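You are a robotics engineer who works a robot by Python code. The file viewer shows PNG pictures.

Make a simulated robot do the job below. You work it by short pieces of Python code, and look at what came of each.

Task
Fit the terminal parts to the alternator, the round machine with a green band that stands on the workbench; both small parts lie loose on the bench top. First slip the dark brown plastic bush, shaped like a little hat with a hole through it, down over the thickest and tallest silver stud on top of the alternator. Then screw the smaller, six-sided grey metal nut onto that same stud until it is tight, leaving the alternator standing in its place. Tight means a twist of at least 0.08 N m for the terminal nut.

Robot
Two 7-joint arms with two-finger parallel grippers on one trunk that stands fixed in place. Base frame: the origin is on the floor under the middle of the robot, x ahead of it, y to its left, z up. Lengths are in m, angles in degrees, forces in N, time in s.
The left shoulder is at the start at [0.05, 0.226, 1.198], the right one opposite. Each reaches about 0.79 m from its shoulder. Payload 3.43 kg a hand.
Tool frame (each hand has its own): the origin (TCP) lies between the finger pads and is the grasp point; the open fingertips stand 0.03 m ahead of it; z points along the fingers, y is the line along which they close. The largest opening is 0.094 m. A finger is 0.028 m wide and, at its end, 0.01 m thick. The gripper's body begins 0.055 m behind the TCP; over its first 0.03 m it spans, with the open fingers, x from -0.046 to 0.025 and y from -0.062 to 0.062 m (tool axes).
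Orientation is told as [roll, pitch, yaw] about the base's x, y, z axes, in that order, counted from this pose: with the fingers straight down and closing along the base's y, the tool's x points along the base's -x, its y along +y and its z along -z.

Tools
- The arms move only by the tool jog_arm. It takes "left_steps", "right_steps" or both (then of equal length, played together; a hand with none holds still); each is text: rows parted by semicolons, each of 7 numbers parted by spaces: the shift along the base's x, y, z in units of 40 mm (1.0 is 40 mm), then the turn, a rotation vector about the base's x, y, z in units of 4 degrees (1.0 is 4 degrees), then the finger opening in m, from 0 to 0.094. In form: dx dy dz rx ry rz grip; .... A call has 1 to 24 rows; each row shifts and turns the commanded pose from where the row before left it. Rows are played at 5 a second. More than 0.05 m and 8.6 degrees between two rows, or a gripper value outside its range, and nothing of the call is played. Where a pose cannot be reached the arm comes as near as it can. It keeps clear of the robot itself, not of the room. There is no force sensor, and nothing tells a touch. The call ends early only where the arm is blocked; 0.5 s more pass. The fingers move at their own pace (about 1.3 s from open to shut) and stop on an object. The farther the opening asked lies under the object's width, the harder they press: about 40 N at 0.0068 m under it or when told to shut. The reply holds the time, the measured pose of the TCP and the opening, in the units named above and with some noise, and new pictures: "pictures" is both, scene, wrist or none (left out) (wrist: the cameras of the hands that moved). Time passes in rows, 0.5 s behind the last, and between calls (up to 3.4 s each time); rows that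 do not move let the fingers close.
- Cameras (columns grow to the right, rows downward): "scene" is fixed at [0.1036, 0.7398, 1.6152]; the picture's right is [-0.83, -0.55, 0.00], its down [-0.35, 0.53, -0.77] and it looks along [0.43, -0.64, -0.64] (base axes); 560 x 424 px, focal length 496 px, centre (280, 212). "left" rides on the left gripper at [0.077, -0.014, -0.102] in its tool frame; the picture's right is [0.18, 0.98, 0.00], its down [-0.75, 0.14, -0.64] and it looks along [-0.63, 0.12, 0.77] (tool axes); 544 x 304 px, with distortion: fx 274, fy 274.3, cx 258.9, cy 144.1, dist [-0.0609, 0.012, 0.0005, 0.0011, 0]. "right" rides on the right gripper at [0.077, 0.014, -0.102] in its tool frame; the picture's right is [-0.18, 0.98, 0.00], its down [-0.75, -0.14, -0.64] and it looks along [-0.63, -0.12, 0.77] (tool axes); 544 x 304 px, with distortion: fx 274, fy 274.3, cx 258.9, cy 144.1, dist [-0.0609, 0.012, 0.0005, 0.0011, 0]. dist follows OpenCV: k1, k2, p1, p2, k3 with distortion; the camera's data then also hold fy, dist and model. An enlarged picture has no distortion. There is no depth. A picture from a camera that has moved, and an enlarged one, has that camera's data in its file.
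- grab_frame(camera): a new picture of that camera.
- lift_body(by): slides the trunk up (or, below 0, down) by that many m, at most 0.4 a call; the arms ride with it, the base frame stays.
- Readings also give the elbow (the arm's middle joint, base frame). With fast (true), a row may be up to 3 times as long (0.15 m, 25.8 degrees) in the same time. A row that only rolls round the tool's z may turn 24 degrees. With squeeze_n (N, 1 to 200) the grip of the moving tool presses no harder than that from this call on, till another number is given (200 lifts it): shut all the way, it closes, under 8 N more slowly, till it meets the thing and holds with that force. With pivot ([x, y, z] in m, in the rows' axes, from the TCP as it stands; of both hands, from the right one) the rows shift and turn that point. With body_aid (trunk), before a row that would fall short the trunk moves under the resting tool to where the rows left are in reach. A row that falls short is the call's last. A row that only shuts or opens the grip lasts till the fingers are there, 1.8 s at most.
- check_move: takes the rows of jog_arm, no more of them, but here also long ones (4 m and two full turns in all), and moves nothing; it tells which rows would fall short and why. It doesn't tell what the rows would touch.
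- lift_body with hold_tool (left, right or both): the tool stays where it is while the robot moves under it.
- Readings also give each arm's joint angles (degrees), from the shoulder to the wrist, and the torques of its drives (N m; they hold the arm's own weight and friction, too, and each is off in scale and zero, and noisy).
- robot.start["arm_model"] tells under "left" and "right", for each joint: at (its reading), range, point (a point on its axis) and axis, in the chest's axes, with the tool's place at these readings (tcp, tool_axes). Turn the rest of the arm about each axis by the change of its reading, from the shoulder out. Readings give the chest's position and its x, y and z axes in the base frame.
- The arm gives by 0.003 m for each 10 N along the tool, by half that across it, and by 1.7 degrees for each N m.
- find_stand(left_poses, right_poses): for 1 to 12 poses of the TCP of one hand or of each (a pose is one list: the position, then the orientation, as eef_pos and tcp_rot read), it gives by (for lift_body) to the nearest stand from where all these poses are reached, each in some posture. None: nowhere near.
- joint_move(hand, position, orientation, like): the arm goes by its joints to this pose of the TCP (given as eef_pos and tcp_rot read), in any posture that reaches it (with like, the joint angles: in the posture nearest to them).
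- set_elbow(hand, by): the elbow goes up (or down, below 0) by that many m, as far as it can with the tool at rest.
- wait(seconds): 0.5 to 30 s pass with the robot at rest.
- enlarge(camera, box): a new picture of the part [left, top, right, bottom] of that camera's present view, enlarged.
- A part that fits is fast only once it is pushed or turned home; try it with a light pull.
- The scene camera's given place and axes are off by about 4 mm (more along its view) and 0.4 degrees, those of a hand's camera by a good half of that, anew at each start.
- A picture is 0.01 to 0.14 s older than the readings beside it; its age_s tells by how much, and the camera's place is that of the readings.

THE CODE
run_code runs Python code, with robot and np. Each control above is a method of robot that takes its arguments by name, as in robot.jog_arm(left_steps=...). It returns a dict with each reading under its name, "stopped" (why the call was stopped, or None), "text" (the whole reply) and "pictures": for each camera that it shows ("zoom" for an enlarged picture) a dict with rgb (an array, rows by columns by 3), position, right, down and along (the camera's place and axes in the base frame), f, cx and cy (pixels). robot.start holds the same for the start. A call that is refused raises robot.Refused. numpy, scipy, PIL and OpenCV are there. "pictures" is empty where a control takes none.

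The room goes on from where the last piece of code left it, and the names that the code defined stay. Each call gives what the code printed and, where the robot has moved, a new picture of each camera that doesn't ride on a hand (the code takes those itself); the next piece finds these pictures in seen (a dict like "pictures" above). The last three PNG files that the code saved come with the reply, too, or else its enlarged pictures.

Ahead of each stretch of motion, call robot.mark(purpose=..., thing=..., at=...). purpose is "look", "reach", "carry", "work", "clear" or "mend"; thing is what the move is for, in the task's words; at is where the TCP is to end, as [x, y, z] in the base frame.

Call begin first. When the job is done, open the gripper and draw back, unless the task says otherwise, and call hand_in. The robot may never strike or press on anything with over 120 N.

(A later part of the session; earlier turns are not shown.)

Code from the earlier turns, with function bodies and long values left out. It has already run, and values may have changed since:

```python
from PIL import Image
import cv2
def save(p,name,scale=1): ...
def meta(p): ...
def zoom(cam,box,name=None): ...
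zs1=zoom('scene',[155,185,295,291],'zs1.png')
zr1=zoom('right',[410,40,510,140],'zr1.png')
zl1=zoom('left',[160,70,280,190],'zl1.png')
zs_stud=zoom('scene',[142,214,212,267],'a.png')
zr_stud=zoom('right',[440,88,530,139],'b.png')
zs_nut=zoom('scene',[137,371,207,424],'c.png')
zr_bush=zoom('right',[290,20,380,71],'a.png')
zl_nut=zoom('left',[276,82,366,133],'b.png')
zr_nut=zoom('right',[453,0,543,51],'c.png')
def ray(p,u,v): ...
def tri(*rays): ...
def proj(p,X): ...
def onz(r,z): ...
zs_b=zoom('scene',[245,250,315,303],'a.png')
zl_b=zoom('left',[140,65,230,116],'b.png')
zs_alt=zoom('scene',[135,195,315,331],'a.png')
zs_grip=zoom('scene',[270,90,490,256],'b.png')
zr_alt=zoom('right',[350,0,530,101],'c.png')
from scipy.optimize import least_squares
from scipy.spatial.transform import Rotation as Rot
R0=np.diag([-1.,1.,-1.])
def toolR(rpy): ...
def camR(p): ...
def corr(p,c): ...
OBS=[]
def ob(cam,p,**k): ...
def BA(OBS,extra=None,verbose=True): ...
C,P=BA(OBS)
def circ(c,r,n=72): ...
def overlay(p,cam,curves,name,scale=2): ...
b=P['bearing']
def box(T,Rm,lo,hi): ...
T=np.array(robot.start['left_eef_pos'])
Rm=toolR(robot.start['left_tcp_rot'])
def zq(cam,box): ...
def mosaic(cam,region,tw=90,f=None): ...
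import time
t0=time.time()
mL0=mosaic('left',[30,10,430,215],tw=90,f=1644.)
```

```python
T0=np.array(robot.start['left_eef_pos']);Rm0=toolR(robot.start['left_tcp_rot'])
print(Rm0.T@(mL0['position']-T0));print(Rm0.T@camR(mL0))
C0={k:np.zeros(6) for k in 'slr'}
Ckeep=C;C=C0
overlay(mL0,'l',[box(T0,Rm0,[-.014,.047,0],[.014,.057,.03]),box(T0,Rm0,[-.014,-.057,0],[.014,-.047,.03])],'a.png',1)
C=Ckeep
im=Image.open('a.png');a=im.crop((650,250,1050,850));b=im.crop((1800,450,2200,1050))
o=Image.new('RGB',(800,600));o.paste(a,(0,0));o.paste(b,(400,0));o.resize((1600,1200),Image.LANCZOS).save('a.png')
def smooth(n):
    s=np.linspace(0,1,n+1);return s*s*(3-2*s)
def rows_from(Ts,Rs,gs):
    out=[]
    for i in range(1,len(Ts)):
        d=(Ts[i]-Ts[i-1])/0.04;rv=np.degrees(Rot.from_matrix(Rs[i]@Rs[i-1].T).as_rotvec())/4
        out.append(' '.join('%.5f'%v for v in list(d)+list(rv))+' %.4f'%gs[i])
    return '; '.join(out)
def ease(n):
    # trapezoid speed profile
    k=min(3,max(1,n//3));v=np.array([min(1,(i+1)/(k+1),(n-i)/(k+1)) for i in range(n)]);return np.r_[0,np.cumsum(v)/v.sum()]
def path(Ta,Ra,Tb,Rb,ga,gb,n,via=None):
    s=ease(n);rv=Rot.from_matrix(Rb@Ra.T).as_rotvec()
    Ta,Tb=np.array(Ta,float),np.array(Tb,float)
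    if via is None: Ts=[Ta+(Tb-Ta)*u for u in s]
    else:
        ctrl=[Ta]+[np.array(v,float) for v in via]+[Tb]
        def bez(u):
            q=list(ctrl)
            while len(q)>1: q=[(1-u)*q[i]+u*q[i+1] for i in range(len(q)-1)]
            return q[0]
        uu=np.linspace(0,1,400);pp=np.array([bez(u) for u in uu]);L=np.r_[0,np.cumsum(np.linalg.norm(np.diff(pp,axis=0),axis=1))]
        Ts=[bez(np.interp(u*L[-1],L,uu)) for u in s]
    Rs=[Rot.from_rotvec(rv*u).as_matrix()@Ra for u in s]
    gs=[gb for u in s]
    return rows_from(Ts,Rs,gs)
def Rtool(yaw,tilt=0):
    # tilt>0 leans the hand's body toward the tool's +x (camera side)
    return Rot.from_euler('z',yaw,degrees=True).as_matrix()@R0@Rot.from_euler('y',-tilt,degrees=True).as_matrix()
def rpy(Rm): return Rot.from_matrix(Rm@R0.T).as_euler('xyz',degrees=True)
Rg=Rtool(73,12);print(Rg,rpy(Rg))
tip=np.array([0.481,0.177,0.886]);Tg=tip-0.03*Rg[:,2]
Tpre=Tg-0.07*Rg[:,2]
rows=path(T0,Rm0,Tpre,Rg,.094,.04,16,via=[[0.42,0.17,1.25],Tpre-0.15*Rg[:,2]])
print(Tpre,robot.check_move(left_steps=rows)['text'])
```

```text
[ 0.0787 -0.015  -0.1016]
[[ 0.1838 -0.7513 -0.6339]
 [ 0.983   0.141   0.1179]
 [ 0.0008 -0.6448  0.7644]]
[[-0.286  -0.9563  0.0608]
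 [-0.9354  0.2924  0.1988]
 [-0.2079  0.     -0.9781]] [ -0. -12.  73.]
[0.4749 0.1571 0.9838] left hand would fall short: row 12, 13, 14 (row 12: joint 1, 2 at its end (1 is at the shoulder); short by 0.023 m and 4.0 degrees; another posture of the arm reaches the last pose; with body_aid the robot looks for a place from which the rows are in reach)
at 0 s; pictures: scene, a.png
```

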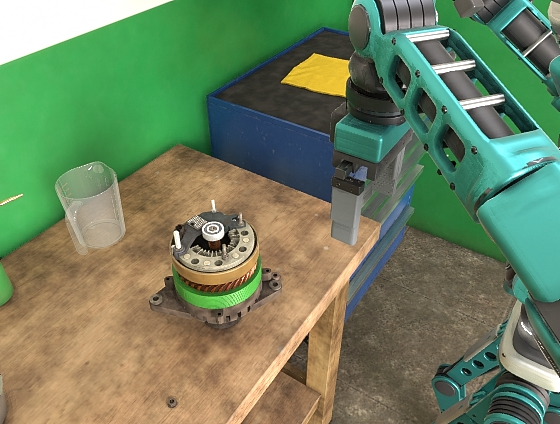

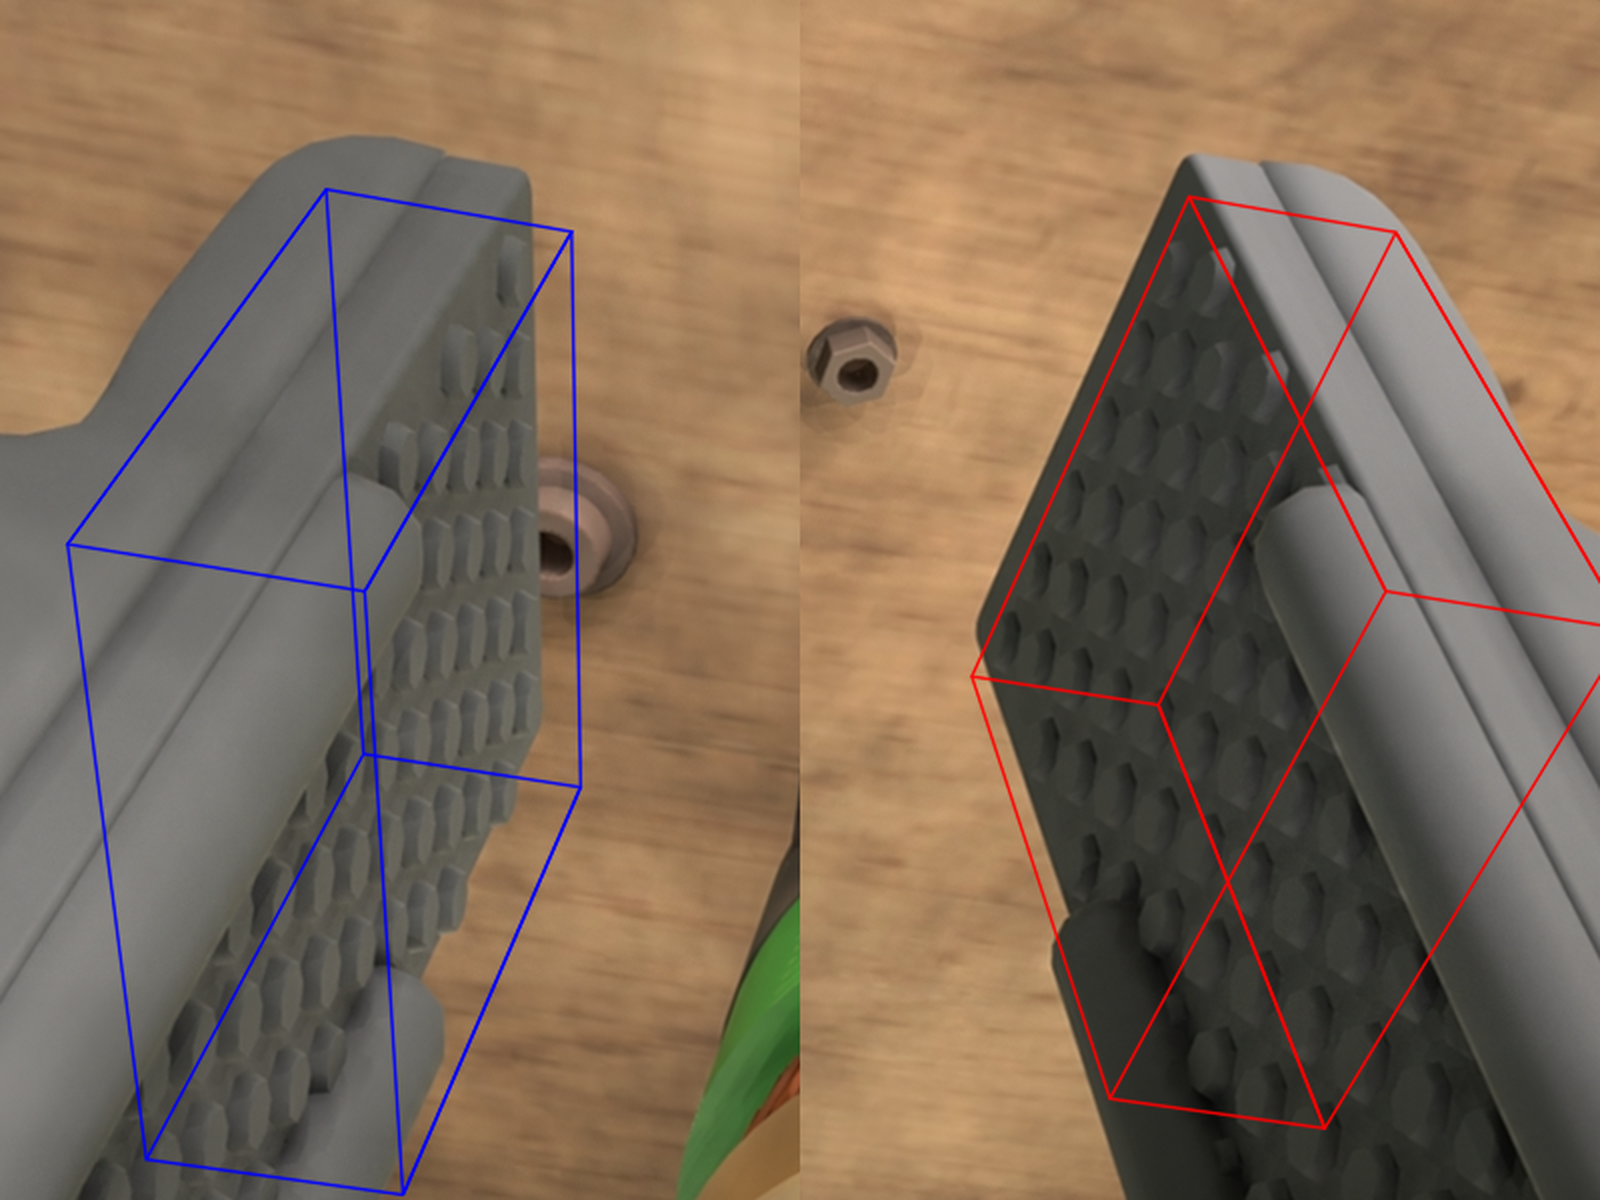

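```python
AM=robot.start['arm_model']['left'];chest=np.array(robot.start['chest position'])
def fk(q,side='left',ch=None):
    am=robot.start['arm_model'][side];ch=chest if ch is None else np.array(ch)
    Rr=np.eye(3);t=np.zeros(3);pts=[];axs=[]
    for i in range(7):
        p=np.array(am['point'][i]);a=np.array(am['axis'][i]);a=a/np.linalg.norm(a)
        pts.append(Rr@p+t+ch);axs.append(Rr@a)
        Ri=Rot.from_rotvec(a*np.radians(q[i]-am['at'][i])).as_matrix()
        t=t+Rr@(p-Ri@p);Rr=Rr@Ri
    return Rr@np.array(am['tcp'])+t+ch,Rr@np.array(am['tool_axes']).T,np.array(pts),np.array(axs)
lo,hi=np.array(AM['range']).T
def ik(T,Rm,q0,w=1e-4,ch=None):
    def f(q):
        t,r,_,_=fk(q,ch=ch);return np.r_[(t-T)*10,Rot.from_matrix(r@Rm.T).as_rotvec(),w*(q-q0)]
    s=least_squares(f,np.clip(q0,lo+.1,hi-.1),bounds=(lo,hi));return s.x,np.linalg.norm(s.fun[:6])
q0=np.array(AM['at'])
rng=np.random.default_rng(0)
def sols(T,Rm,n=25):
    out=[]
    for i in range(n):
        q,e=ik(T,Rm,rng.uniform(lo,hi),1e-5)
        if e<2e-3: out.append(q)
    out.sort(key=lambda q:fk(q)[2][3][2])
    for q in out: print(np.round(q),fk(q)[2][3])
print('bush');sols(Tg,Rg)
print('stud');sols(np.array([.544,.353,1.125]),Rtool(0))
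print('nut');sols(np.array([.468,.488,.912]),Rtool(0))
```

```text
bush
[  48.   24.  -49.   94.   40. -115.  118.] [0.2707 0.3358 1.0172]
[  48.   24.  -49.   94.   40. -115.  118.] [0.2707 0.3358 1.0172]
[  48.   24.  -49.   94. -140.  115.  -62.] [0.2708 0.3358 1.0173]
[  50.   25.  -51.   94.   43. -114.  119.] [0.2737 0.3416 1.0247]
[  63.   32.  -71.   94. -121.  103.  -51.] [0.2934 0.3701 1.0827]
[  79.   34.  -93.   94. -108.   90.  -45.] [0.3096 0.3778 1.1463]
[ 110.   21. -137.   94.  -80.   60.  -43.] [0.3277 0.3212 1.2798]
[ 110.   21. -137.   94.  100.  -59.  137.] [0.3277 0.3203 1.2808]
stud
[  87.   43.  -59.   66. -104.  115. -161.] [0.2836 0.4218 1.1953]
[  88.   44.  -62.   66. -103.  114. -161.] [0.2822 0.4234 1.1994]
[  93.  -17.   71.   66.  -84. -109.  -49.] [0.3465 0.1564 1.2189]
[  97.   46.  -77.   66.   87. -108.   20.] [0.2738 0.4308 1.2266]
[ 99. -18.  82.  66.  86. 103. 131.] [0.3417 0.1502 1.2456]
[ 106.   47.  -94.   66.   97. -101.   20.] [0.2663 0.4324 1.2559]
[ 106.   47.  -94.   66.   97. -101.   20.] [0.2663 0.4324 1.2562]
[ 107.   46.  -96.   66.  -82.  100. -160.] [0.2655 0.4321 1.2597]
[112. -17. 105.  66.  68.  91. 134.] [0.3276 0.1534 1.3008]
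[ 122.   42. -125.   66.  116.  -89.   16.] [0.2565 0.4179 1.3126]
[127.  -9. 135.  66.  40.  77. 144.] [0.302  0.1925 1.3655]
[131.  -3. 147.  66.  28.  73. 150.] [0.2907 0.219  1.3841]
nut
[  34.   31.   12.   74.   19. -115.  -21.] [0.2132 0.3856 0.9949]
[  34.   31.   12.   74.   19. -115.  -21.] [0.2132 0.3856 0.9949]
[ 44.  12.  37.  74. 161. 115. 136.] [0.2654 0.3027 0.9949]
[  33.   40.    0.   74.   35. -111.  -11.] [0.1947 0.4217 1.0135]
[  33.   44.   -5.   74. -139.  108.  172.] [0.1886 0.4355 1.0244]
[  33.   44.   -5.   74. -139.  108.  172.] [0.1886 0.4355 1.0244]
[  34.   48.  -11.   74.   47. -105.   -5.] [0.1832 0.4484 1.0369]
[  35.   50.  -14.   74.   50. -104.   -4.] [0.181  0.4544 1.0438]
[ 48.  63. -46.  74.  71. -90.   4.] [0.1733 0.4893 1.1063]
[ 73.  -4.  84.  74. 108.  90. 112.] [0.3422 0.2216 1.1084]
[ 88.  -3. 105.  74.  88.  75. 109.] [0.3547 0.2269 1.1784]
[ 91.  -2. 110.  74.  84.  71. 110.] [0.3552 0.2316 1.1937]
[  98.   65. -121.   74.  100.  -68.    6.] [0.1925 0.4949 1.2067]
[101.   3. 126.  74.  66.  59. 113.] [0.3496 0.2589 1.2448]
[-62. 127.  19.  74. 126. -53.  -2.] [0.2271 0.4628 1.27  ]
[113.  15. 147.  74.  35.  46. 127.] [0.3249 0.3159 1.2938]
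[ 113.   15.  147.   74. -145.  -46.  -53.] [0.3249 0.3159 1.2938]
[-59. 140.  -1.  74. 152. -44. -15.] [0.2601 0.4211 1.3   ]
at 0 s; pictures: none, as the robot has not moved
```

```python
for h in (0.26,0.2,0.14):
    Tp=Tg-h*Rg[:,2]
    q1,e=ik(Tp,Rg,np.array([95,34,-95,90,-95,95,-50.]))
    print(h,Tp,np.round(q1),e,fk(q1)[2][3])
    for s in np.linspace(0,1,9):
        t,r,pts,_=fk(q0+(q1-q0)*s);print('   ',t,np.round(rpy(r)),'el',pts[3],'wr',pts[5])
for via in ([[0.45,0.3,1.28],Tpre-0.2*Rg[:,2]],[[0.35,0.3,1.15],Tpre-0.12*Rg[:,2]],[[0.5,0.25,1.3],Tpre-0.25*Rg[:,2]]):
    rows=path(T0,Rm0,Tpre,Rg,.094,.04,18,via=via)
    print(robot.check_move(left_steps=rows)['text'])
```

```text
0.26 [0.4634 0.1193 1.1697] [109.  25. -87.  89. -81. 110. -43.] 1.2712816700182117e-05 [0.3181 0.3362 1.2918]
    [0.2625 0.3154 1.2776] [-0. -0.  0.] el [0.031  0.4722 1.3742] wr [0.2624 0.3154 1.4676]
    [0.2731 0.3635 1.2582] [-12.   0.  19.] el [0.0208 0.5063 1.3108] wr [0.2612 0.4002 1.4443]
    [0.2951 0.3857 1.2237] [-20.   8.  32.] el [0.038  0.5255 1.2478] wr [0.2797 0.4538 1.4004]
    [0.3298 0.3769 1.1876] [-23.  17.  40.] el [0.0798 0.5287 1.1969] wr [0.3208 0.4668 1.3548]
    [0.3703 0.3393 1.1612] [-20.  24.  46.] el [0.1382 0.5158 1.1676] wr [0.3752 0.4371 1.324 ]
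    [0.407  0.282  1.1487] [-12.  26.  52.] el [0.2023 0.4879 1.1651] wr [0.4266 0.3703 1.3158]
    [0.4334 0.2181 1.1479] [-3. 20. 59.] el [0.26   0.4467 1.1891] wr [0.4594 0.2786 1.3262]
    [0.4503 0.1608 1.1548] [ 2.  7. 65.] el [0.3009 0.3952 1.2344] wr [0.4665 0.1772 1.3434]
    [0.4634 0.1193 1.1697] [ -0. -12.  73.] el [0.3181 0.3362 1.2918] wr [0.4519 0.0815 1.3555]
0.2 [0.467  0.1313 1.111 ] [104.  28. -90.  94. -86. 105. -42.] 7.802383621941714e-06 [0.3195 0.3527 1.2626]
    [0.2625 0.3154 1.2776] [-0. -0.  0.] el [0.031  0.4722 1.3742] wr [0.2624 0.3154 1.4676]
    [0.275  0.3631 1.2532] [-11.   0.  19.] el [0.0214 0.5055 1.313 ] wr [0.2644 0.3971 1.4398]
    [0.2974 0.385  1.2138] [-18.   7.  33.] el [0.0369 0.5248 1.2515] wr [0.284  0.448  1.3925]
    [0.3309 0.3763 1.1718] [-20.  16.  42.] el [0.0751 0.5291 1.2001] wr [0.3235 0.4593 1.3426]
    [0.3696 0.3395 1.138 ] [-17.  23.  49.] el [0.1296 0.5182 1.1675] wr [0.3748 0.4298 1.3051]
    [0.4048 0.2838 1.1168] [-9. 24. 56.] el [0.1912 0.4931 1.1588] wr [0.4234 0.3653 1.2875]
    [0.4312 0.2225 1.1067] [-1. 18. 61.] el [0.2492 0.4555 1.1747] wr [0.4558 0.2776 1.2868]
    [0.4498 0.1685 1.1045] [ 3.  6. 67.] el [0.2943 0.4077 1.2116] wr [0.4653 0.182  1.2934]
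    [0.467  0.1313 1.111 ] [ -0. -12.  73.] el [0.3195 0.3527 1.2626] wr [0.4555 0.0934 1.2968]
0.14 [0.4707 0.1432 1.0523] [ 98.  31. -93.  97. -91.  99. -42.] 6.2218357466705004e-06 [0.3191 0.3646 1.2339]
    [0.2625 0.3154 1.2776] [-0. -0.  0.] el [0.031  0.4722 1.3742] wr [0.2624 0.3154 1.4676]
    [0.2777 0.3637 1.2485] [-10.   0.  20.] el [0.0224 0.5049 1.3147] wr [0.2679 0.3957 1.4356]
    [0.3012 0.3864 1.2039] [-17.   7.  34.] el [0.0366 0.5243 1.2543] wr [0.289  0.4452 1.3842]
    [0.3341 0.3785 1.1555] [-18.  16.  44.] el [0.0719 0.5293 1.2024] wr [0.3277 0.4558 1.3289]
    [0.3714 0.3427 1.1136] [-14.  22.  52.] el [0.1231 0.5199 1.1668] wr [0.3768 0.4265 1.284 ]
    [0.4053 0.2882 1.0833] [-7. 23. 59.] el [0.182  0.4968 1.1526] wr [0.4233 0.3635 1.2569]
    [0.4312 0.2286 1.064 ] [-0. 17. 64.] el [0.2398 0.4617 1.1611] wr [0.4549 0.2789 1.2457]
    [0.4508 0.1772 1.0534] [ 3.  5. 68.] el [0.2877 0.4168 1.19  ] wr [0.4658 0.1879 1.2425]
    [0.4707 0.1432 1.0523] [  0. -12.  73.] el [0.3191 0.3646 1.2339] wr [0.4592 0.1054 1.2381]
left hand would fall short: row 14, 15, 16, 18 (row 14: joint 1, 2 at its end (1 is at the shoulder); short by 0.021 m and 3.0 degrees; another posture of the arm reaches the last pose; with body_aid the robot looks for a place from which the rows are in reach)
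left hand would fall short: row 15, 16, 17 (row 15: joint 1, 2 at its end (1 is at the shoulder); short by 0.024 m and 4.0 degrees; another posture of the arm reaches the last pose; with body_aid the robot looks for a place from which the rows are in reach)
left hand would fall short: row 13, 14, 16 (row 13: joint 1, 2 at its end (1 is at the shoulder); short by 0.033 m and 5.0 degrees; another posture of the arm reaches the last pose; with body_aid the robot looks for a place from which the rows are in reach)
at 0 s; pictures: scene
```

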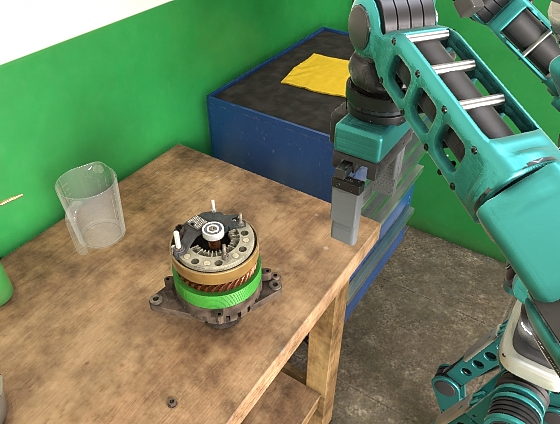

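```python
T1=np.array([0.478,0.162,1.165]);R1=Rtool(70,3)
q1,e=ik(T1,R1,np.array([100,32,-88,88,-88,108,-50.]));print(q1,e,fk(q1)[2][[3,5]])
robot.mark(purpose='reach',thing='dark brown plastic bush',at=[float(v) for v in Tg])
r=robot.joint_move(hand='left',position=T1.tolist(),orientation=rpy(R1).tolist(),like=q1.tolist())
print(r['text'])
g=robot.grab_frame(camera='left');p=g['pictures']['left'];print(meta(p));save(p,'a.png',2)
Rm=toolR(r['left_tcp_rot']);print(Rm.T@(p['position']-np.array(r['left_eef_pos'])));print(Rm.T@camR(p))
```

```text
[104.2166  33.5375 -80.9843  87.9248 -80.8032 108.844  -53.6977] 4.632401599389265e-06 [[0.3061 0.377  1.2647]
 [0.4746 0.1526 1.3547]]
t: 4.1
left_eef_pos: [0.4787, 0.1607, 1.1648]
left_tcp_rot: [0.1, -3.2, 70.2]
left_width: 0.0942
left_joint angles: [107.2, 33.7, -85.9, 87.9, -78.5, 105.9, -54.1]
left_joint torques: [9.43, 0.06, 7.99, -1.1, -0.06, 0.02, 0.06]
left_elbow: [0.3017, 0.3778, 1.2801]
right_eef_pos: [0.3421, 0.0562, 1.3107]
right_tcp_rot: [0.2, 0.0, 0.0]
right_width: 0.0941
right_joint angles: [122.7, -0.5, -71.0, 72.6, -61.4, 114.7, -94.9]
right_joint torques: [9.83, 4.82, 6.21, -2.87, 0.17, 0.01, 0.12]
right_elbow: [0.3004, -0.2015, 1.3664]
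trunk travel left (down, up): [-0.225, 0.042]
chest position: [0.0004, -0.0013, 1.2001]
chest axes: [[1.0, 0.0, -0.0001], [0.0, 1.0, 0.0001], [0.0001, -0.0001, 1.0]]
{'position': [0.4618, 0.0796, 1.2629], 'right': [-0.987, 0.1604, -0.009], 'down': [0.111, 0.7214, 0.6835], 'along': [0.1161, 0.6737, -0.7299], 'f': 274.0, 'cx': 258.9, 'cy': 144.1, 'fy': 274.3, 'dist': [-0.0609, 0.012, 0.0005, 0.0011, 0.0], 'model': 'radial', 'age_s': 0.021, 'rgb': None}
[ 0.0764 -0.0114 -0.1025]
[[ 0.1836 -0.7534 -0.6314]
 [ 0.983   0.1411  0.1176]
 [ 0.0004 -0.6422  0.7665]]
at 4 s; pictures: scene, a.png
```

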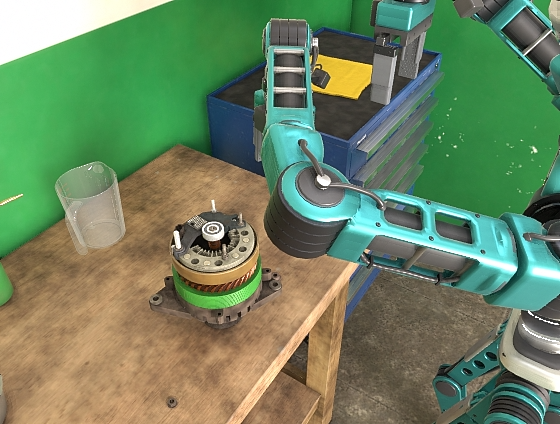

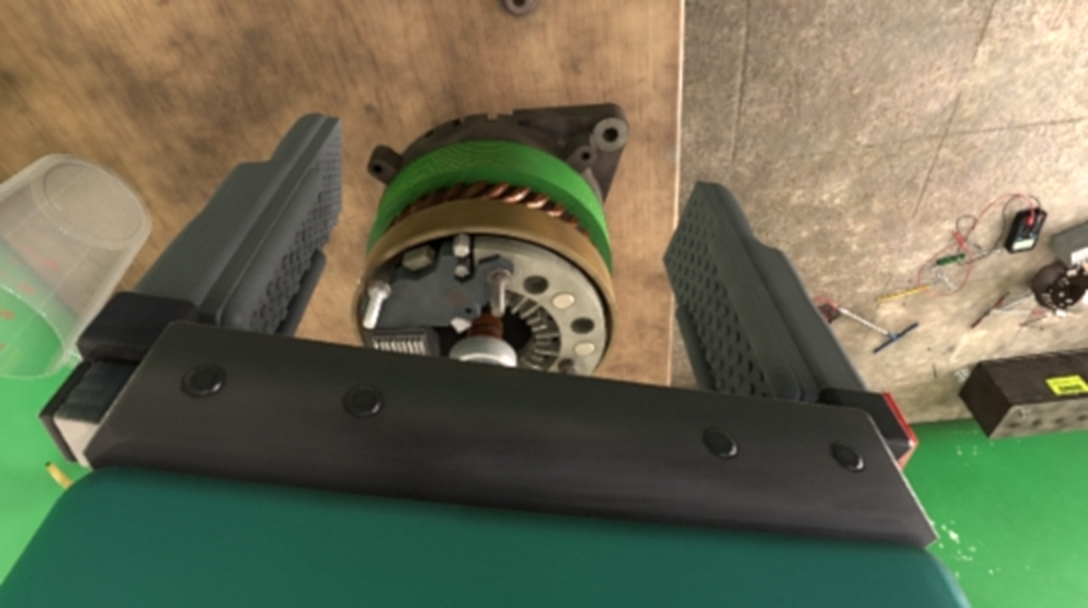

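```python
print(g.keys())
for i in range(4):
    r=robot.wait(seconds=0.5)
    p=robot.grab_frame(camera='left')['pictures']['left']
    Rm=toolR(r['left_tcp_rot'])
    print(r['t'],r['left_eef_pos'],r['left_tcp_rot'],r['left_joint angles'],r['chest position'],np.array(p['position']),np.array(p['along']),Rm.T@(p['position']-np.array(r['left_eef_pos'])),fk(r['left_joint angles'],ch=r['chest position'])[0])
print(repr(p['position']),repr(p['right']))
print(robot.grab_frame(camera='right')['pictures']['right']['position'])
```

```text
dict_keys(['stopped', 'text', 'taken', 'pictures'])
4.6 [0.4785, 0.1608, 1.1648] [0.0, -3.1, 70.1] [107.2, 33.8, -85.9, 87.9, -78.4, 105.9, -54.2] [0.0004, -0.0012, 1.2002] [0.4616 0.0799 1.263 ] [ 0.1166  0.6727 -0.7307] [ 0.0764 -0.0116 -0.1025] [0.4785 0.1609 1.1655]
5.1 [0.4785, 0.1609, 1.1647] [0.0, -3.1, 70.1] [107.1, 33.8, -85.9, 87.9, -78.4, 105.9, -54.2] [0.0004, -0.0012, 1.2002] [0.4616 0.08   1.263 ] [ 0.1163  0.6725 -0.731 ] [ 0.0764 -0.0116 -0.1026] [0.4784 0.1609 1.1648]
5.6 [0.4786, 0.1609, 1.1648] [0.0, -3.1, 70.1] [107.2, 33.8, -85.9, 87.9, -78.4, 105.9, -54.2] [0.0004, -0.0012, 1.2002] [0.4616 0.08   1.263 ] [ 0.1163  0.6725 -0.731 ] [ 0.0764 -0.0116 -0.1025] [0.4785 0.1609 1.1655]
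6.1 [0.4786, 0.1609, 1.1648] [0.0, -3.1, 70.1] [107.2, 33.8, -85.9, 87.9, -78.4, 105.9, -54.2] [0.0004, -0.0012, 1.2002] [0.4616 0.08   1.263 ] [ 0.1164  0.6725 -0.7309] [ 0.0764 -0.0116 -0.1025] [0.4785 0.1609 1.1655]
array([0.4616, 0.08  , 1.263 ]) array([-0.9869,  0.161 , -0.0091])
[0.2647 0.07   1.4135]
at 6 s; pictures: scene
```

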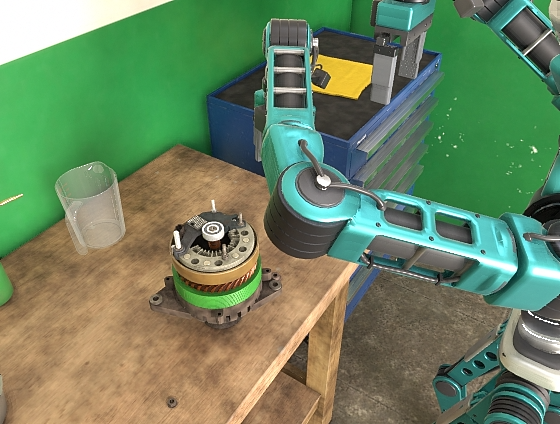

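```python
def state(r): return np.array(r['left_eef_pos'],float),toolR(r['left_tcp_rot'])
last=r
def tag(p):
    p['T'],p['Rm']=state(last);p['width']=last['left_width'];p['q']=last['left_joint angles'];return p
mL0['T'],mL0['Rm']=T0,Rm0
for z in (zl1,zl_b,zl_nut): z['T'],z['Rm']=T0,Rm0
mL1=tag(mosaic('left',[170,0,340,195],tw=90,f=1644.))
save(mL1,'a.png')
Tpre=Tg-0.06*Rg[:,2]
rows=path(T1,R1,Tpre,Rg,.094,.04,9,via=[Tg-0.17*Rg[:,2]])
print(robot.check_move(left_steps=rows)['text'])
```

```text
every row is in reach
at 6 s; pictures: scene, a.png
```

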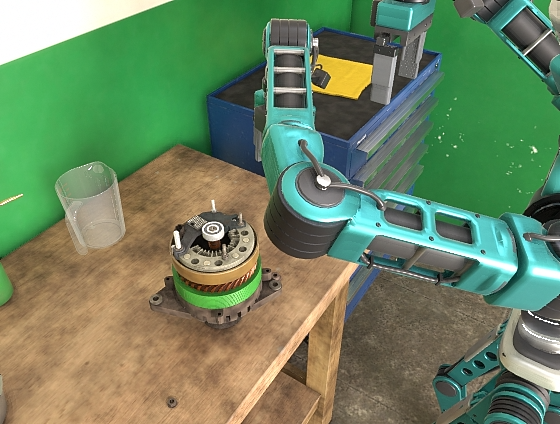

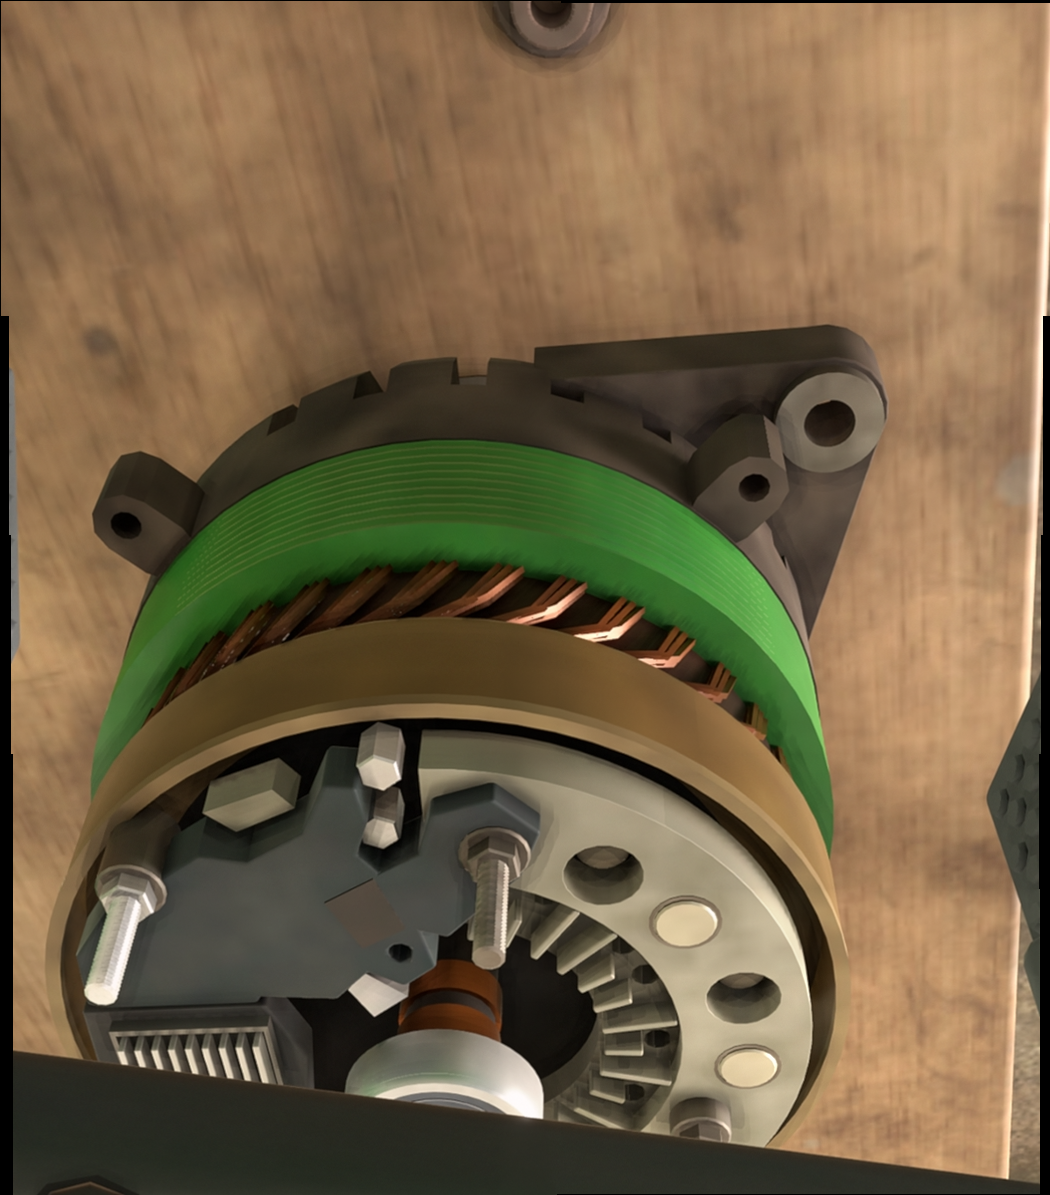

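```python
ob('l',mL1,bush=(552,11),ear=(829.5,422.5),lug=(754.5,487),dot4=(686,923.5),dot3=(748.5,1069),st3=(489,957),st4=(104,993))
ob('s',zs1,st3=(341,113),st4=(232,62))
C,P=BA(OBS)
```

```text
s [ 5.918   0.1379 -1.506 ] [0.0417 0.1251 0.1046]
l [ 1.069   0.7557 -0.1779] [ 0.1292 -0.1532 -0.1347]
r [-0.0441  0.1996  1.8432] [-0.0083  0.0719  0.1935]
bearing [0.5173 0.2997 1.0883] [('r', [0.0, 0.2]), ('s', [0.2, 0.2])]
bush [0.4809 0.1774 0.8921] [('r', [0.7, -0.6]), ('l', [-0.7, -0.5]), ('s', [-1.3, -0.3]), ('l', [0.2, -0.4])]
dot1 [0.5259 0.3548 1.0663] [('r', [-0.0, -0.1]), ('s', [-0.1, -0.1])]
dot2 [0.4905 0.3495 1.0662] [('s', [0.4, -0.2]), ('r', [-0.2, 0.7]), ('l', [1.4, -0.5])]
dot3 [0.4643 0.3118 1.0663] [('s', [0.0, 0.6]), ('r', [0.2, 0.5]), ('l', [-0.6, 0.6]), ('l', [0.2, -0.1])]
dot4 [0.4717 0.2733 1.0663] [('s', [0.3, 0.1]), ('r', [-0.1, 0.1]), ('l', [0.5, 0.5]), ('l', [0.0, -0.1])]
ear [0.4343 0.2449 0.9557] [('l', [0.2, -0.1]), ('s', [0.2, -0.1]), ('r', [-0.7, -0.5]), ('l', [-0.3, 0.3])]
lug [0.4512 0.2434 0.9796] [('l', [0.3, 0.2]), ('s', [0.7, 0.2]), ('r', [-0.6, 0.8]), ('l', [-0.2, 0.3])]
lug2 [0.4613 0.3654 0.9802] [('r', [-0.0, -0.4]), ('l', [-0.9, 1.5]), ('s', [-0.1, 0.4])]
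nut [0.4676 0.4882 0.8878] [('s', [-0.0, -0.0]), ('l', [-0.0, -0.4]), ('r', [0.1, 0.3])]
spot [0.4906 0.1515 0.8808] [('r', [0.1, 0.3]), ('s', [0.2, 0.1])]
sstud [0.4745 0.3245 1.0933] [('s', [-0.6, -0.6]), ('r', [-0.2, -1.0])]
st3 [0.4996 0.2496 1.0931] [('l', [-0.0, 0.0]), ('s', [0.0, 0.0])]
st4 [0.5587 0.2483 1.0934] [('l', [0.1, -0.1]), ('s', [-0.2, -0.2])]
stud_base [0.5437 0.3535 1.075 ] [('s', [0.1, 0.1]), ('r', [0.0, 0.2])]
stud_top [0.5437 0.3533 1.1074] [('s', [-0.1, -0.1]), ('r', [-0.0, -0.1])]
at 6 s; pictures: none, as the robot has not moved
```

```python
tip=np.array([0.4809,0.1774,0.886]);Tg=tip-0.03*Rg[:,2]
Tpre=Tg-0.05*Rg[:,2]
rows=path(T1,R1,Tpre,Rg,.094,.04,9,via=[Tg-0.17*Rg[:,2]])
robot.mark(purpose='reach',thing='dark brown plastic bush',at=[float(v) for v in Tg])
last=r=robot.jog_arm(left_steps=rows);print(r['text'])
Tc,Rc=Tpre.copy(),Rg.copy()
mL2=tag(mosaic('left',[170,20,360,190],tw=90,f=1644.))
save(mL2,'a.png');p=mL2;Rm=mL2['Rm'];print(Tpre,Rm.T@(p['position']-mL2['T']),Rm.T@camR(p),mL2['spread'])
print(proj(corr(mL2,C['l']),P['bush']))
```

```text
t: 8.3
left_eef_pos: [0.4778, 0.1622, 0.9647]
left_tcp_rot: [0.1, -12.1, 73.0]
left_width: 0.0403
left_joint angles: [94.2, 32.4, -103.4, 96.1, -95.9, 87.3, -43.0]
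left_joint torques: [9.75, 0.41, 8.3, -0.24, -0.16, 0.19, -0.01]
left_elbow: [0.3186, 0.3714, 1.2055]
right_eef_pos: [0.3419, 0.0566, 1.3107]
right_tcp_rot: [0.1, 0.0, 0.0]
right_width: 0.0941
right_joint angles: [123.4, -0.9, -70.7, 71.2, -61.2, 115.5, -95.4]
right_joint torques: [8.99, 6.21, 5.73, -2.76, 0.19, 0.0, 0.05]
right_elbow: [0.3018, -0.2021, 1.3667]
left joints allow a turn about the tool's z of: [130.0, -220.0]
trunk travel left (down, up): [-0.225, 0.042]
chest position: [0.0004, 0.0004, 1.1922]
chest axes: [[1.0, 0.0, -0.0001], [0.0, 1.0, -0.0001], [0.0001, 0.0001, 1.0]]
[0.476  0.1615 0.9643] [ 0.0773 -0.0113 -0.1022] [[ 0.1828 -0.7549 -0.6299]
 [ 0.9831  0.1406  0.1168]
 [ 0.0004 -0.6406  0.7679]] [0. 0. 0.]
[527.746  287.5522]
at 8 s; pictures: scene, a.png
```

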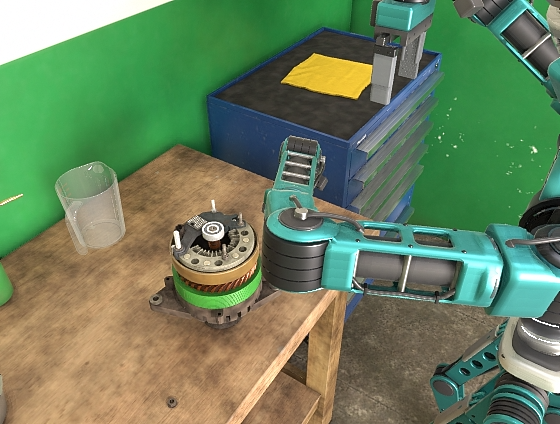

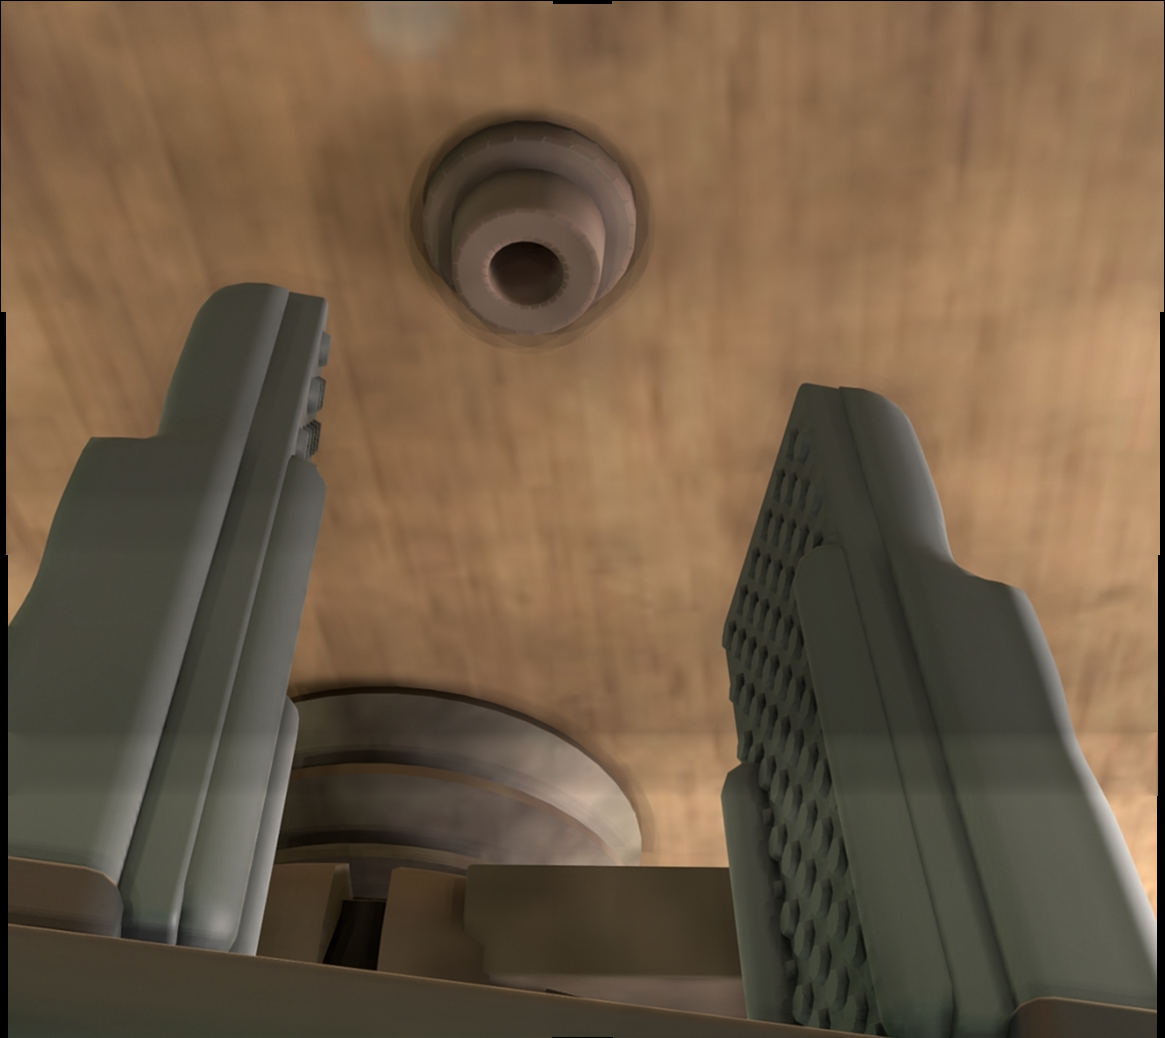

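```python
def projN(p,X):
    M=camR(p);q=(np.asarray(X)-np.array(p['position'],float))@M
    return np.stack([p['cx']+p['f']*q[...,0]/q[...,2],p['cy']+p['f']*q[...,1]/q[...,2]],-1)
def ortho(p,c,x0,x1,y0,y1,z,res=0.00025):
    xs=np.arange(x0,x1,res);ys=np.arange(y0,y1,res)
    G=np.stack(list(np.meshgrid(xs,ys))+[np.full((len(ys),len(xs)),z)],-1)
    uv=(projN(corr(p,c),G)-0.5).astype(np.float32)
    src=np.asarray(p['rgb']).astype(np.uint8)
    return cv2.remap(src,uv[...,0],uv[...,1],cv2.INTER_LINEAR)
mL2b=tag(mosaic('left',[20,0,530,95],tw=150,f=1000.))
mR0=mosaic('right',[190,0,400,130],tw=90,f=1644.)
reg=(0.40,0.62,0.10,0.26,0.8805)
ims=[ortho(m,C[k],*reg) for m,k in((mL0,'l'),(mL1,'l'),(mL2b,'l'),(mR0,'r'))]
Image.fromarray(np.vstack([np.hstack(ims[:2]),np.hstack(ims[2:])])).save('a.png')
print(mR0['position'],mR0['along'],zr1['position'],zr1['along'])
```

```text
[0.2648 0.0702 1.4134] [ 0.6318 -0.1176 -0.7661] [0.2647 0.07   1.4135] [ 0.6318 -0.1176 -0.7662]
at 8 s; pictures: a.png
```

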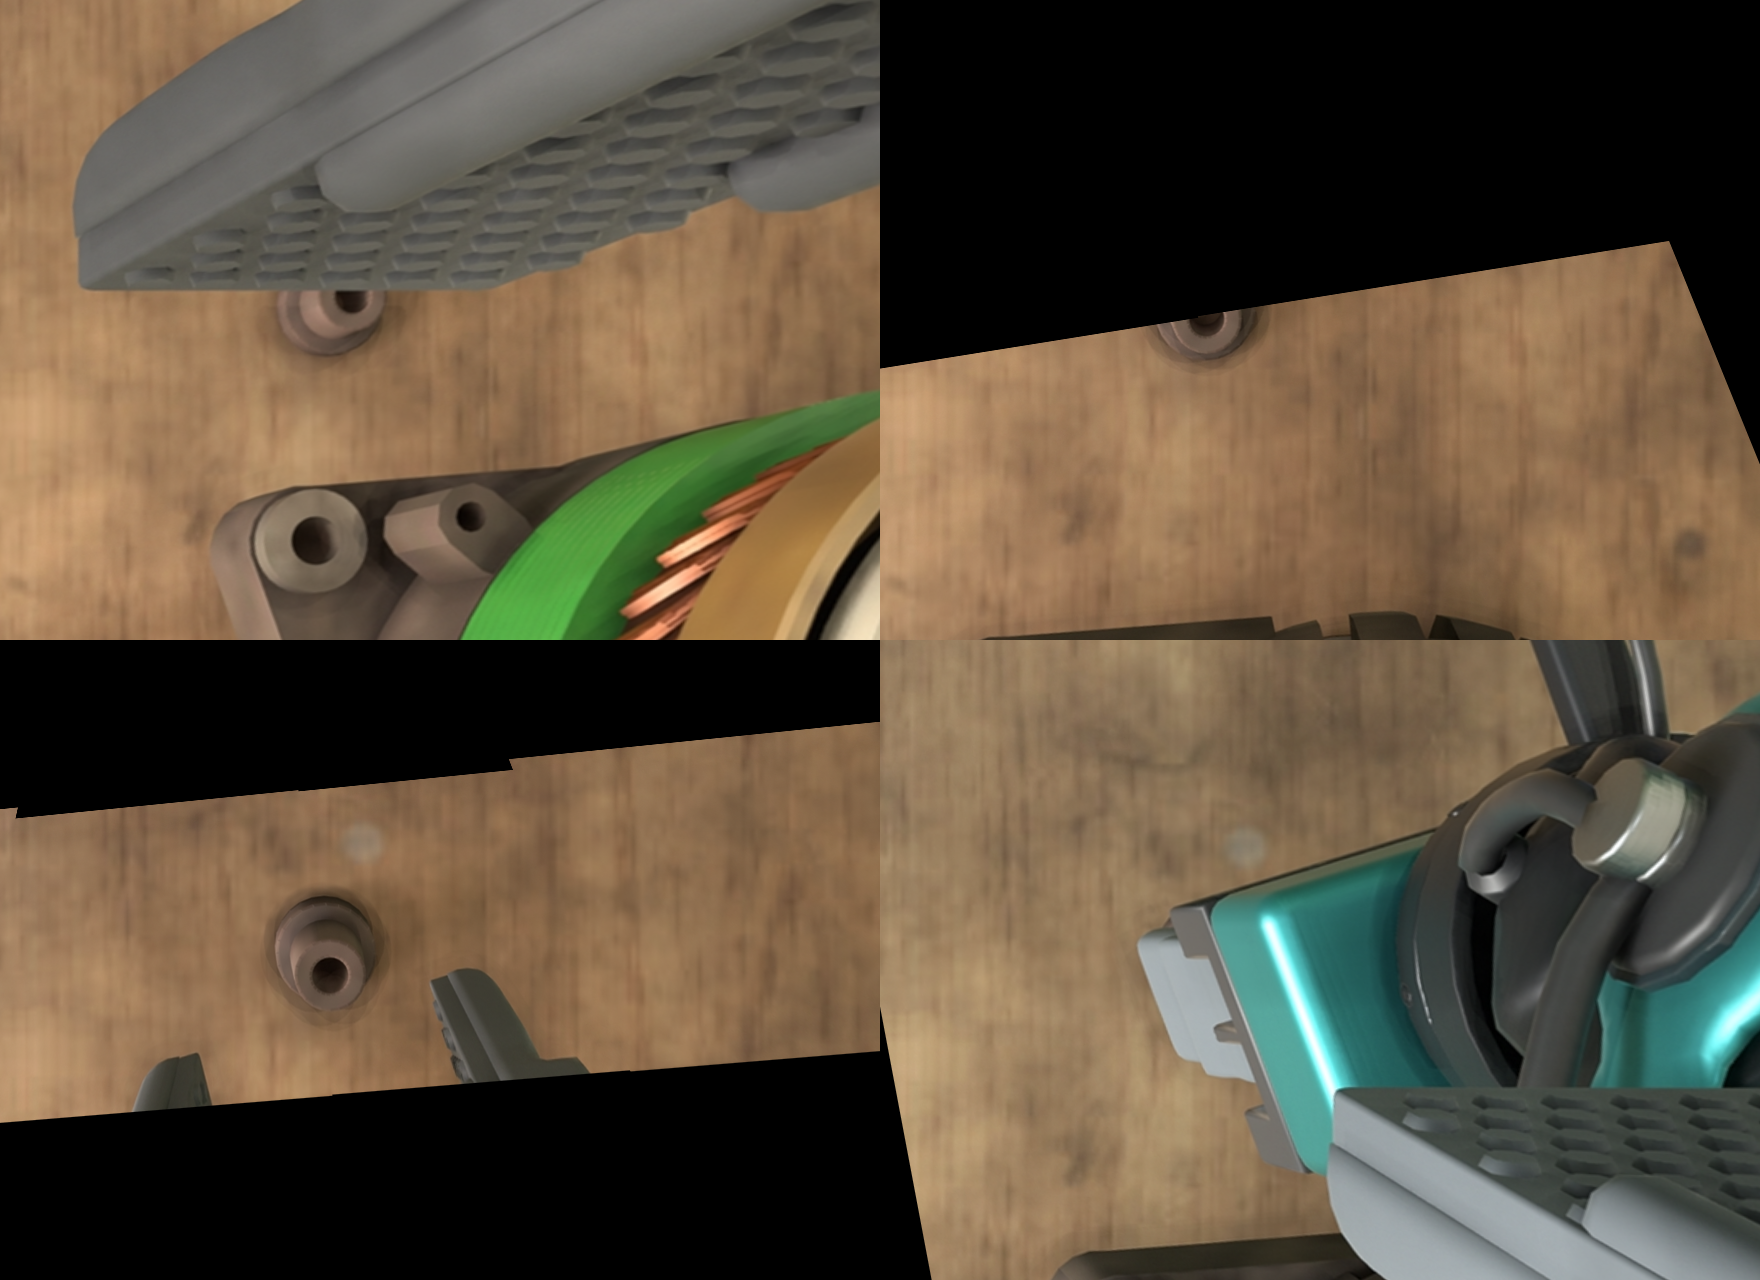

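```python
def hp(im):
    g=np.log(im.astype(np.float32).mean(2)+5)
    return cv2.GaussianBlur(g,(0,0),2.5)-cv2.GaussianBlur(g,(0,0),14)
def woodmask(im):
    f=im.astype(np.float32)+1;r,g,b=f[...,0],f[...,1],f[...,2]
    m=(r/b>1.38)&(r/g>1.08)&(r/g<1.55)&(r>80)&(g/b>1.18)&(g/b<1.65)
    return cv2.erode(cv2.morphologyEx(m.astype(np.uint8),cv2.MORPH_CLOSE,np.ones((5,5),np.uint8)),np.ones((25,25),np.uint8))
def match(A,B,reg,half=45,srch=16,step=70,thr=0.8,res=0.00025):
    (pa,ka),(pb,kb)=A,B
    ia,ib=ortho(pa,C[ka],*reg,res),ortho(pb,C[kb],*reg,res);ha,hb=hp(ia),hp(ib);m=woodmask(ia)&woodmask(ib)
    out=[];H,W=ha.shape;e=half+srch
    for y in range(e,H-e,step//2):
        for x in range(e,W-e,step//2):
            if m[y-half:y+half+1,x-half:x+half+1].mean()<0.999: continue
            if any(abs(x-o[0])<step and abs(y-o[1])<step for o in out): continue
            cc=cv2.matchTemplate(hb[y-e:y+e+1,x-e:x+e+1],ha[y-half:y+half+1,x-half:x+half+1],cv2.TM_CCOEFF_NORMED)
            j,i=np.unravel_index(cc.argmax(),cc.shape)
            if cc[j,i]<thr or min(i,j)==0 or max(i,j)==2*srch: continue
            dx=i-srch+0.5*(cc[j,i-1]-cc[j,i+1])/(cc[j,i-1]-2*cc[j,i]+cc[j,i+1]);dy=j-srch+0.5*(cc[j-1,i]-cc[j+1,i])/(cc[j-1,i]-2*cc[j,i]+cc[j+1,i])
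            out.append((x,y,dx,dy,cc[j,i]))
    M=[]
    for x,y,dx,dy,c in out:
        Xa=np.array([reg[0]+x*res,reg[2]+y*res,reg[4]]);Xb=Xa+[dx*res,dy*res,0]
        M.append((ka,pa,projN(corr(pa,C[ka]),Xa),kb,pb,projN(corr(pb,C[kb]),Xb)))
    if out:
        o=np.array(out);print(len(out),'shift mm',o[:,2:4].mean(0)*res*1000,'sd',o[:,2:4].std(0)*res*1000,'cc',o[:,4].mean())
    else: print('none')
    return M
mS0=mosaic('scene',[0,140,262,424],tw=140)
reg=(0.385,0.72,0.0,0.60,0.8805)
V={'L0':(mL0,'l'),'L1':(mL1,'l'),'L2':(mL2,'l'),'L2b':(mL2b,'l'),'R0':(mR0,'r'),'S0':(mS0,'s')}
MT={}
for a,b in [('L0','L1'),('L0','L2'),('L0','L2b'),('L1','L2'),('L1','L2b'),('R0','L2b'),('R0','L0'),('R0','L1'),('S0','L0'),('S0','L1'),('S0','L2b'),('S0','R0')]:
    print(a,b,end=' ');MT[a,b]=match(V[a],V[b],reg)
```

```text
L0 L1 39 shift mm [-0.2436  0.134 ] sd [0.0843 0.323 ] cc 0.9606530513518896
L0 L2 1 shift mm [ 0.2409 -0.6469] sd [0. 0.] cc 0.8603920936584473
L0 L2b 11 shift mm [-0.7308 -0.5714] sd [0.7402 0.0799] cc 0.9800467599521984
L1 L2 4 shift mm [-0.0716 -0.8563] sd [0.0635 0.1447] cc 0.9250952750444412
L1 L2b 3 shift mm [-0.6958 -1.3083] sd [0.0894 0.4088] cc 0.8477908968925476
R0 L2b 4 shift mm [-0.3732 -1.0678] sd [0.0587 0.0808] cc 0.9504917860031128
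R0 L0 32 shift mm [-0.577  -0.8574] sd [0.1678 0.2452] cc 0.9751709885895252
R0 L1 5 shift mm [-0.6359 -0.3958] sd [0.0521 0.237 ] cc 0.9745486736297607
S0 L0 145 shift mm [0.9017 0.3512] sd [0.3375 0.1097] cc 0.97544432672961
S0 L1 10 shift mm [0.202  0.4103] sd [0.0685 0.0857] cc 0.9603317320346832
S0 L2b none
S0 R0 2 shift mm [0.5744 0.994 ] sd [0.0159 0.0824] cc 0.921697735786438
at 8 s; pictures: 109_zoom.png, 110_zoom.png, 111_zoom.png
```

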